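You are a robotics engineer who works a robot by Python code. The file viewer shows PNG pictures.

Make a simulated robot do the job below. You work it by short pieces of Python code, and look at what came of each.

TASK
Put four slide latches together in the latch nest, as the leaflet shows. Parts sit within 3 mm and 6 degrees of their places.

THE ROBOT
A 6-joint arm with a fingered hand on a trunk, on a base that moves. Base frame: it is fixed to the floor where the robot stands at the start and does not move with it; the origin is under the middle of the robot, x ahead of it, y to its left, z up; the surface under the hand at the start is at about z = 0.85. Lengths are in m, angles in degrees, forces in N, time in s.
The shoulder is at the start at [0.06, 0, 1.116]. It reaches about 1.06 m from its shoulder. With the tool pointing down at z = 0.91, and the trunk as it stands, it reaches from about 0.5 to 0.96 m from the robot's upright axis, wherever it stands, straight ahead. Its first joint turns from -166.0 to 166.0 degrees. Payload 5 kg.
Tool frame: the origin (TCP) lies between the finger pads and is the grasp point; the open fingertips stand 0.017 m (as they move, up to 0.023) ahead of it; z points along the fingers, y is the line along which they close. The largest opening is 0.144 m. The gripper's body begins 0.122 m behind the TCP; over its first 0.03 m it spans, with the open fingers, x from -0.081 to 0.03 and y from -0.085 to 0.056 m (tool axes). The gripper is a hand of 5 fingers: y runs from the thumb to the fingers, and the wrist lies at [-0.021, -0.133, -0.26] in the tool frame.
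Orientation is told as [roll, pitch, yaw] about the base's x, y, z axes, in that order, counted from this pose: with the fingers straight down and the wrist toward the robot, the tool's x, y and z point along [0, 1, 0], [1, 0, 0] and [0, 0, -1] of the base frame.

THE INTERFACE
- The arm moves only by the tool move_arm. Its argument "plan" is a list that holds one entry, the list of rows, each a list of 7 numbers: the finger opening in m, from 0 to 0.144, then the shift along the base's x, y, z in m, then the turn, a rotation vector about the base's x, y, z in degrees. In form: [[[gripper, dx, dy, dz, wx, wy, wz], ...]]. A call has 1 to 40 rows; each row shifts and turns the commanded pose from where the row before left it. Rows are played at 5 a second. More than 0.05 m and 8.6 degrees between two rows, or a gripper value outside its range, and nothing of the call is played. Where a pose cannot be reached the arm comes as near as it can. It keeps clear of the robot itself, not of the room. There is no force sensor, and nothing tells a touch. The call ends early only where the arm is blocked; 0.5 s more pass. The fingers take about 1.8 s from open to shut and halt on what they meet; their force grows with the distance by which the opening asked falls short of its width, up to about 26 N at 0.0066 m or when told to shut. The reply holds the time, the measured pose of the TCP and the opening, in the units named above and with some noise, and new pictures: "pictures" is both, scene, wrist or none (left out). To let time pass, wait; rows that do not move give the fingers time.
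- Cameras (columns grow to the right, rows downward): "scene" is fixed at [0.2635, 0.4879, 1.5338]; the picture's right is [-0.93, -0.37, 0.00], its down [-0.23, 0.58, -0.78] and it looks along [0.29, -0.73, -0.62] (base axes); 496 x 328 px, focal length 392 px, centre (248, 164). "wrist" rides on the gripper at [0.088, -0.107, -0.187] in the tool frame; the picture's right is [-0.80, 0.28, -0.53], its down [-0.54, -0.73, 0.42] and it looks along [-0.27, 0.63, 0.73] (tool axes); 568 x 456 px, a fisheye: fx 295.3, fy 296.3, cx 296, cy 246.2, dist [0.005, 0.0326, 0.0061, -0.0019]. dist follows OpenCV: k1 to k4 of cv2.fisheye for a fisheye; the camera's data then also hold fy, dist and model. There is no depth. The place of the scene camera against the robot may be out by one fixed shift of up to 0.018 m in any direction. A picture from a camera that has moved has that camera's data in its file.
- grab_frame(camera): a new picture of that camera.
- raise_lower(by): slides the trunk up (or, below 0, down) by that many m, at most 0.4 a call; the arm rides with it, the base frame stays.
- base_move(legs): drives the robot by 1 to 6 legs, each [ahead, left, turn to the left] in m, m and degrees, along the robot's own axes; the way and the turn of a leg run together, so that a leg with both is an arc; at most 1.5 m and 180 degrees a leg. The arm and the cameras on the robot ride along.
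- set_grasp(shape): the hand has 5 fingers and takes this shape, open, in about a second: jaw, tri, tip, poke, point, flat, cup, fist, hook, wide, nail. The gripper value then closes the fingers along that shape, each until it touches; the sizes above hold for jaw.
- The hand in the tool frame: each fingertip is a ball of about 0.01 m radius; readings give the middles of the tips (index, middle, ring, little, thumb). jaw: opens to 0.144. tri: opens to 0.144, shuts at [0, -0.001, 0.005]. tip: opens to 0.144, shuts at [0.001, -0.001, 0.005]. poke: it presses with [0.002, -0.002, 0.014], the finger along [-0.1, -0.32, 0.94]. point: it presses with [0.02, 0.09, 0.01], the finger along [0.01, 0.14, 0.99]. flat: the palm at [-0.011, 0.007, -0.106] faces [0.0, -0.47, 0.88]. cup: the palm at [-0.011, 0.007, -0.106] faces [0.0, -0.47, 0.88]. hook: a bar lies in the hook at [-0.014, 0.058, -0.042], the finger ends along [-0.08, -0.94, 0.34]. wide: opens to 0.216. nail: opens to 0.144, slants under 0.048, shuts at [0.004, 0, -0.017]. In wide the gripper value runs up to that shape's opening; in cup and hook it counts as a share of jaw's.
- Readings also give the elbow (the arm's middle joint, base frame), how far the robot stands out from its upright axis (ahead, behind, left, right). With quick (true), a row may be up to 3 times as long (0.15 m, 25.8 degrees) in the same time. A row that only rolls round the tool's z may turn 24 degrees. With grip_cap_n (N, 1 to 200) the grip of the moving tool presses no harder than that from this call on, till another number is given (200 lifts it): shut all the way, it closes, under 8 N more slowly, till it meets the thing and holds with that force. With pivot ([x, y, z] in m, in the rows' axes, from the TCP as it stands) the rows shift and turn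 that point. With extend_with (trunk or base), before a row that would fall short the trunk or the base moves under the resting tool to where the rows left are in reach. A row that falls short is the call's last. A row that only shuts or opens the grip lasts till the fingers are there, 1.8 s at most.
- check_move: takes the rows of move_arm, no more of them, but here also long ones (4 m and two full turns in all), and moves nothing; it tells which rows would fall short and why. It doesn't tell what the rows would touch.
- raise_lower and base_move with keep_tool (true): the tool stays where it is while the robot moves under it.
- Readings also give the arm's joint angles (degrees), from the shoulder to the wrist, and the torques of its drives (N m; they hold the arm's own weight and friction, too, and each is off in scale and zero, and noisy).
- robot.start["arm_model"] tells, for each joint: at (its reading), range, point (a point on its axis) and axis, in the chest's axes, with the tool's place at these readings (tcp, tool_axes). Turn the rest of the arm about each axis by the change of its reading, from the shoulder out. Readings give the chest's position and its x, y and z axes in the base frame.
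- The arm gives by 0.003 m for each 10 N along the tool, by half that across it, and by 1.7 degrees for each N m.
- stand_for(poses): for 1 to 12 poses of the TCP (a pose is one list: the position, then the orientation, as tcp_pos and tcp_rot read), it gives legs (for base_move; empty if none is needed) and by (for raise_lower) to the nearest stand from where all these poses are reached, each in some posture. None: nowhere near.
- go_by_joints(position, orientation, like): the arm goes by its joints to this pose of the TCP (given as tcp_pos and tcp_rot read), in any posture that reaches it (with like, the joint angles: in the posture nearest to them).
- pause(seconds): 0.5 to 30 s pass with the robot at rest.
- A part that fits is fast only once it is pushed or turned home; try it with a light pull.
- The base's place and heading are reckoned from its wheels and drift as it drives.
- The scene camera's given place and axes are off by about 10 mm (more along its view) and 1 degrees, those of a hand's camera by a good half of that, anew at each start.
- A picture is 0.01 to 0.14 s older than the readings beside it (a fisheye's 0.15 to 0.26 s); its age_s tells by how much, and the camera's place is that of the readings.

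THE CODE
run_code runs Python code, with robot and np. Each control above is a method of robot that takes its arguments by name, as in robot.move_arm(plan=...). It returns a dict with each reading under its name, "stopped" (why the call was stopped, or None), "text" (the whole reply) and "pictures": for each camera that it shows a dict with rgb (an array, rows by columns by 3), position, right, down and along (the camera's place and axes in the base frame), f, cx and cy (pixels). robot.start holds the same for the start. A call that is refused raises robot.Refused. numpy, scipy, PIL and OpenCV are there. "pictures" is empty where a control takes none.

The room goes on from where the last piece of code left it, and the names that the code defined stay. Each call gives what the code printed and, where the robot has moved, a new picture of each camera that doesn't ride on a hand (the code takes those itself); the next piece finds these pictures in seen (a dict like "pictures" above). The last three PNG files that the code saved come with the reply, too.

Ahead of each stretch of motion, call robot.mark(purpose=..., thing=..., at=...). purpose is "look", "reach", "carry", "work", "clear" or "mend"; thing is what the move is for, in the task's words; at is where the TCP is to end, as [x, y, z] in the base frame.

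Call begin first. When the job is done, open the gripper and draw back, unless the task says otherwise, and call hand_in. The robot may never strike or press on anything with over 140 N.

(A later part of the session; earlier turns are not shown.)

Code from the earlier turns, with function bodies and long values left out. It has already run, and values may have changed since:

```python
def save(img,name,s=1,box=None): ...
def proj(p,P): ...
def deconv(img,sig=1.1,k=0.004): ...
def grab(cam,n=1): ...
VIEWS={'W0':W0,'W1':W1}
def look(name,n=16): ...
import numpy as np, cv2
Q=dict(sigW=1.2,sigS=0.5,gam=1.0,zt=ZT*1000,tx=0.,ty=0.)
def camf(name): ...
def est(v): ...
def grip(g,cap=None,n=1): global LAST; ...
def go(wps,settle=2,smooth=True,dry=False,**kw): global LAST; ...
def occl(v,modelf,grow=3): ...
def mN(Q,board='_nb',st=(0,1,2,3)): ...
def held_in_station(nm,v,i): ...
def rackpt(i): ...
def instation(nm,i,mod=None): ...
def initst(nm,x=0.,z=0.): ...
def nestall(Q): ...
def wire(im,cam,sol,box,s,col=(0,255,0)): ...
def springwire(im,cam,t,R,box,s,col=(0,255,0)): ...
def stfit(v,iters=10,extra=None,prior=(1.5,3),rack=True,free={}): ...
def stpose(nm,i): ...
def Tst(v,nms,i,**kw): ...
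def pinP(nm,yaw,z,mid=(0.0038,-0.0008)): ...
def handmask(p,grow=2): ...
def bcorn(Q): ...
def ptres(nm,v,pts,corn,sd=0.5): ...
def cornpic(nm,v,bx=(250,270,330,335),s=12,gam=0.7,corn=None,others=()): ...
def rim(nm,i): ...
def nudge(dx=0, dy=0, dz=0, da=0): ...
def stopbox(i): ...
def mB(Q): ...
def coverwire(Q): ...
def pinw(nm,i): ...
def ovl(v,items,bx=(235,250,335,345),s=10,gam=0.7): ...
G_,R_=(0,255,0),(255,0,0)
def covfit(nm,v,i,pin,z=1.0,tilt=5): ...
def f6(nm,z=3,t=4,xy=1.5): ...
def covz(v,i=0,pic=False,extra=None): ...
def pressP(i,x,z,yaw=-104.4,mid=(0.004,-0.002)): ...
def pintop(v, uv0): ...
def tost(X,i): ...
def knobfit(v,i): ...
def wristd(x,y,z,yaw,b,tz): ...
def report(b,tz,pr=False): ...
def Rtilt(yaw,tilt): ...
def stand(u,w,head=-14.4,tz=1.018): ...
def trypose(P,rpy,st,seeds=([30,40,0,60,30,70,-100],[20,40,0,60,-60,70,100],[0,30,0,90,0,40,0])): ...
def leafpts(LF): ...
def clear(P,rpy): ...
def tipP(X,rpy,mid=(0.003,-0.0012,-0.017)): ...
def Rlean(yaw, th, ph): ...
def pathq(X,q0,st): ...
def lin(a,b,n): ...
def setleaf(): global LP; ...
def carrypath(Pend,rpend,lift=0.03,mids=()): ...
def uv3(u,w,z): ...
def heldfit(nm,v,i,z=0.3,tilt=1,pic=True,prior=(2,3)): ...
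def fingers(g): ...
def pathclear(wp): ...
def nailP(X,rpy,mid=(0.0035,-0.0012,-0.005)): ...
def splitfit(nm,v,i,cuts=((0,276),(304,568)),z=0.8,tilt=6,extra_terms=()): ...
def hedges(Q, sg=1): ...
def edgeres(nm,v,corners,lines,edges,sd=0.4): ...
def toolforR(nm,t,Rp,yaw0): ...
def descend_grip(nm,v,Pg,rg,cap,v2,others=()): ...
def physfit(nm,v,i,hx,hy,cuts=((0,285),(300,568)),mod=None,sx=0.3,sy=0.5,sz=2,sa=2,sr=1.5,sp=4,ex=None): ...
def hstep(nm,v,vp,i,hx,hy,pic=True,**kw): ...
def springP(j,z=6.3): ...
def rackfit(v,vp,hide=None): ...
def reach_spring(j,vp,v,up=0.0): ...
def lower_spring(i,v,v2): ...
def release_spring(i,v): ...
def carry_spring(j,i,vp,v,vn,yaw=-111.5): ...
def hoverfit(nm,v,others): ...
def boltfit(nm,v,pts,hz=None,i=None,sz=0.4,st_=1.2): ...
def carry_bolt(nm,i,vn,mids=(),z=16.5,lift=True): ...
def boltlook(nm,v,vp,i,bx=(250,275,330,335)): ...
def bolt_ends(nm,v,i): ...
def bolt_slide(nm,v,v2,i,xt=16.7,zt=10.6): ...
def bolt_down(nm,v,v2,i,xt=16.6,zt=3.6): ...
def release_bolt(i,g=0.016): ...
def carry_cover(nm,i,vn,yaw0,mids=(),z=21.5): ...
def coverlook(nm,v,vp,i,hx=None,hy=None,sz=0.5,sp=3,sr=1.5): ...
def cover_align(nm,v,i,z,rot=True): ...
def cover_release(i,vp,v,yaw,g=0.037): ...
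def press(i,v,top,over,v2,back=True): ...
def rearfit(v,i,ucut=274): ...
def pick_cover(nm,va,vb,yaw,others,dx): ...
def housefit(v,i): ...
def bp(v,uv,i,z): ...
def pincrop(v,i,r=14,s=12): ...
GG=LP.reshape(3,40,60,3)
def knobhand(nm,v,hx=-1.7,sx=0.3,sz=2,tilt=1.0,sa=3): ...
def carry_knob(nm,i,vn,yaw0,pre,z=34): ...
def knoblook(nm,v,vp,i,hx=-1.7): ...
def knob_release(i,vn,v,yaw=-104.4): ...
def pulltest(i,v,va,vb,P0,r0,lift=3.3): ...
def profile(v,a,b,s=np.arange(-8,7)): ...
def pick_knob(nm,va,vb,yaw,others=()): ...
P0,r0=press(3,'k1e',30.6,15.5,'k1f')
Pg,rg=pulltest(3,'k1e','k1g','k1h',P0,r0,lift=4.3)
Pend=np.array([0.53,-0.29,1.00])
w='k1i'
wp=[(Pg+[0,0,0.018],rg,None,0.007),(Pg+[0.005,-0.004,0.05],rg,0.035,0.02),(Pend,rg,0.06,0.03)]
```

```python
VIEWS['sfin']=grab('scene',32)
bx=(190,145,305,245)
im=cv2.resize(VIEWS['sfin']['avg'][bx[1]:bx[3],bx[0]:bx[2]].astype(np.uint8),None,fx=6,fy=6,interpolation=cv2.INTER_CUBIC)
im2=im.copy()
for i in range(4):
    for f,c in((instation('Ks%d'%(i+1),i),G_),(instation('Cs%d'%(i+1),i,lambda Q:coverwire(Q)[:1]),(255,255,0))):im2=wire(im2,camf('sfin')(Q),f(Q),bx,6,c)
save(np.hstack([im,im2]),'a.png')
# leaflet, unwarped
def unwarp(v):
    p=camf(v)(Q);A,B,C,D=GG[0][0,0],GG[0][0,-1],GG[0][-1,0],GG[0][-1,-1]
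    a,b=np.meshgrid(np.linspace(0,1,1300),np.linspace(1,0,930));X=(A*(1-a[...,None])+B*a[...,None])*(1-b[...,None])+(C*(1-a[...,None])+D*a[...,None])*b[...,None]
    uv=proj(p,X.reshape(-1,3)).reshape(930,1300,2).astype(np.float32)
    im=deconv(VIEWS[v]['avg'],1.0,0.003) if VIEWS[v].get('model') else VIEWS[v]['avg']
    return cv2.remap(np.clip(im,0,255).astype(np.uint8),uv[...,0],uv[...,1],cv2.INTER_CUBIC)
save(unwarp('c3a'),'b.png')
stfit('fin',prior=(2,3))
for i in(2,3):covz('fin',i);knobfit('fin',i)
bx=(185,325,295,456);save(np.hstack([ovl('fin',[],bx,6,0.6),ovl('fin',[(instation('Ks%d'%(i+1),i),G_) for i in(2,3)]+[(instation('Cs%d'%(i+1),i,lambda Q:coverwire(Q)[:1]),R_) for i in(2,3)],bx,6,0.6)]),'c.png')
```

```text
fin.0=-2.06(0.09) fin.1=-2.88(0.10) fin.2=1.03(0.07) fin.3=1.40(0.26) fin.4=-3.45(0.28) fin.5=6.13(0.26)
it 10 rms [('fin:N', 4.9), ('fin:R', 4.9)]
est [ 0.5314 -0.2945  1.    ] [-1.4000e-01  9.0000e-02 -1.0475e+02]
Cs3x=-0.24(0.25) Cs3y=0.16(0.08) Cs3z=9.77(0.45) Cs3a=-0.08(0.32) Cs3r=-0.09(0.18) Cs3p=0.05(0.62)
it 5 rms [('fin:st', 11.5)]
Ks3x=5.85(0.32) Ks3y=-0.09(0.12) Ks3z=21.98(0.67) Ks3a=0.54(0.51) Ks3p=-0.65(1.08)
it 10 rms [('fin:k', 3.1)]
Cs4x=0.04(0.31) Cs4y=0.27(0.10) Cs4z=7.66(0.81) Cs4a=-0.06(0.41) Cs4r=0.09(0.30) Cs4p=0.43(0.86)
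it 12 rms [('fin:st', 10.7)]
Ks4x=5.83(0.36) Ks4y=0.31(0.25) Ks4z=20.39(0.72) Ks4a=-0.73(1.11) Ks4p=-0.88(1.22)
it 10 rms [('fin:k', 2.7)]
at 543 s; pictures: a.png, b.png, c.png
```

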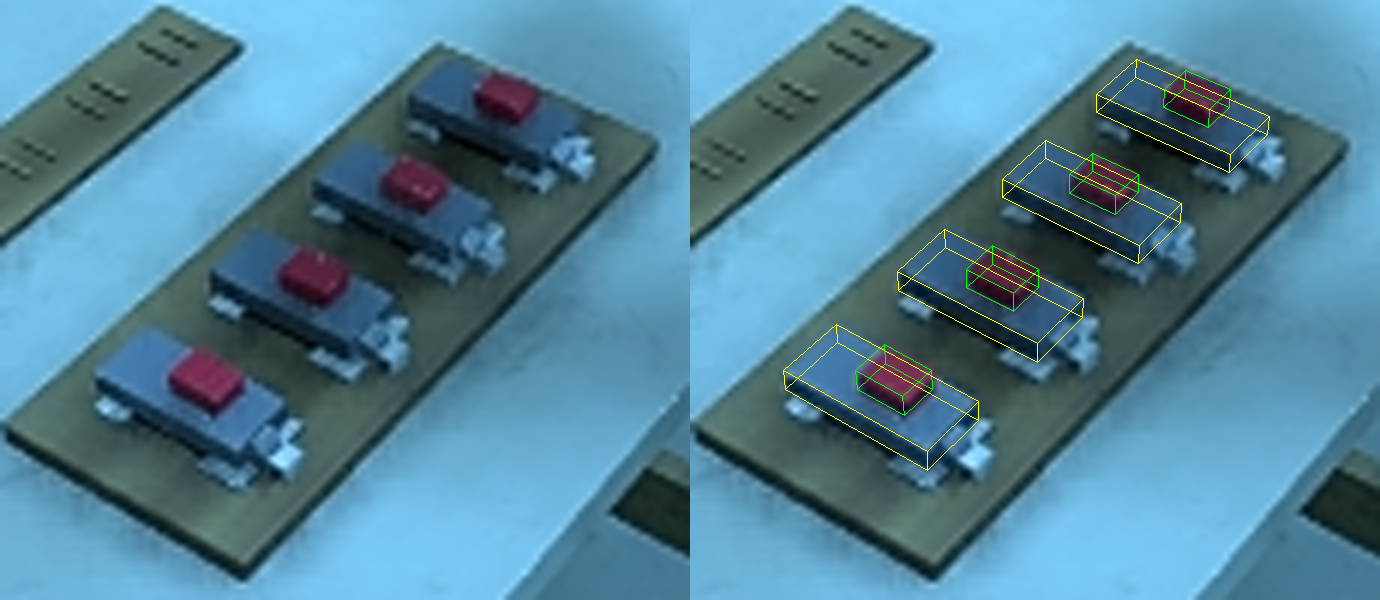

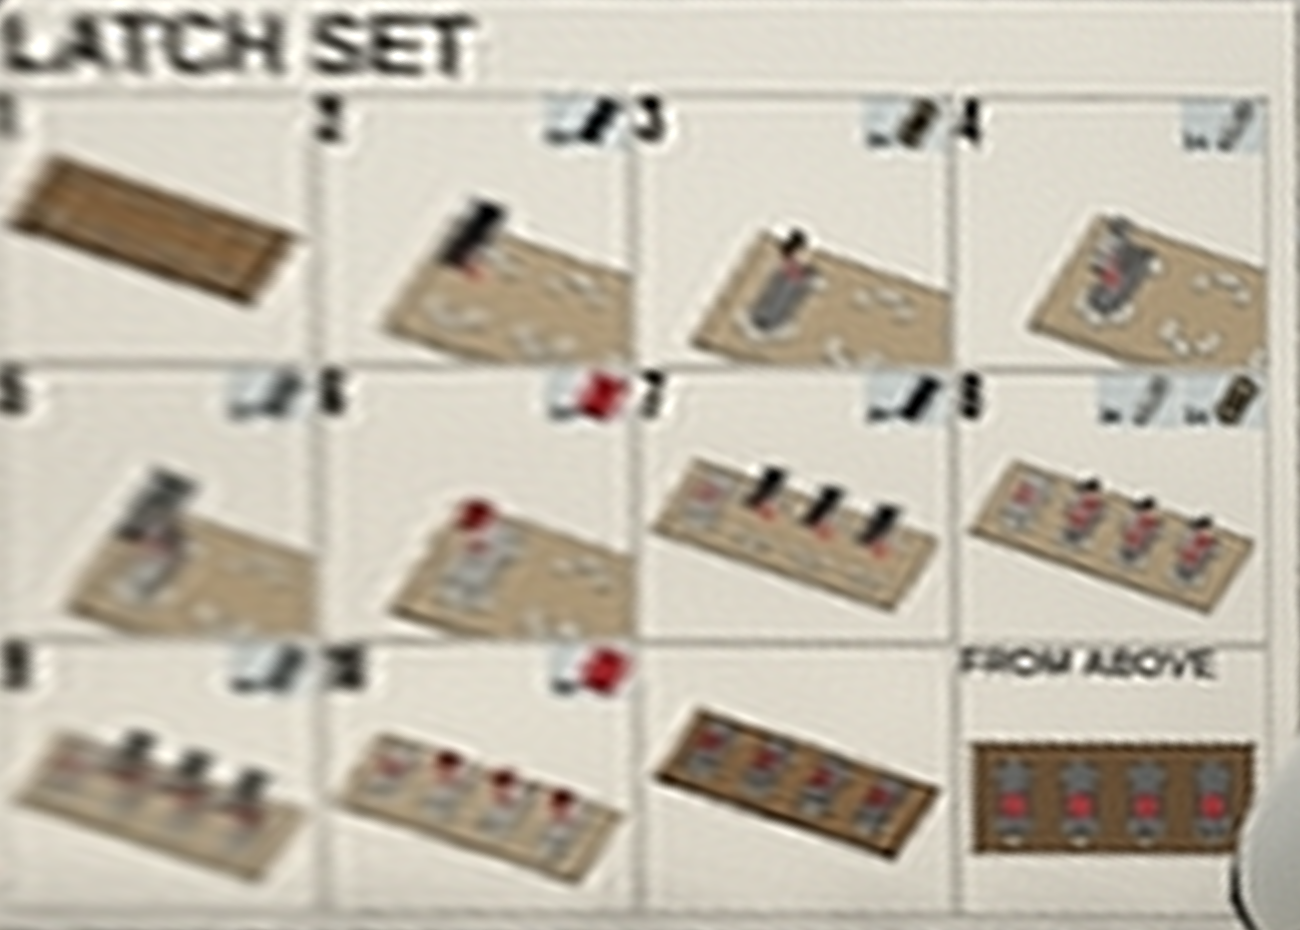

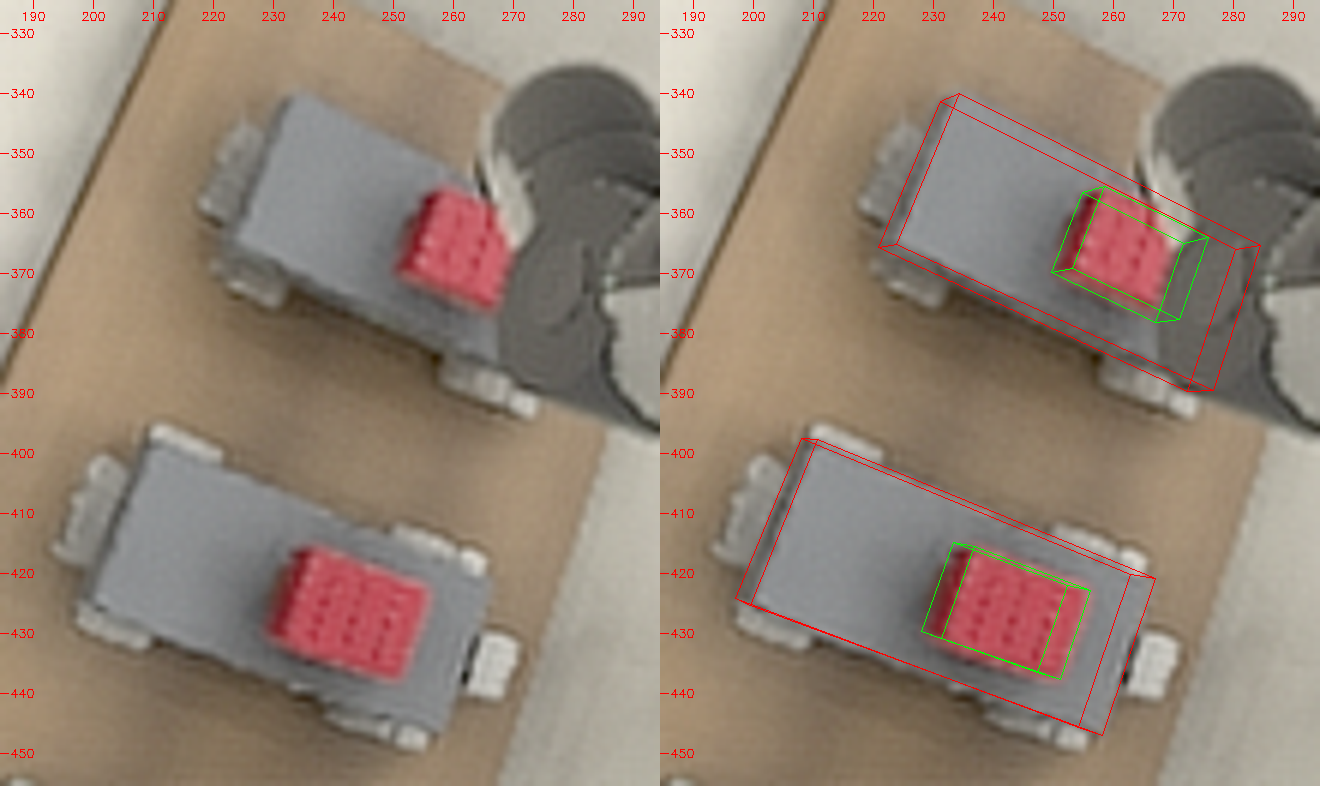

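Request:
hand_in()

```text
Handed in.
```

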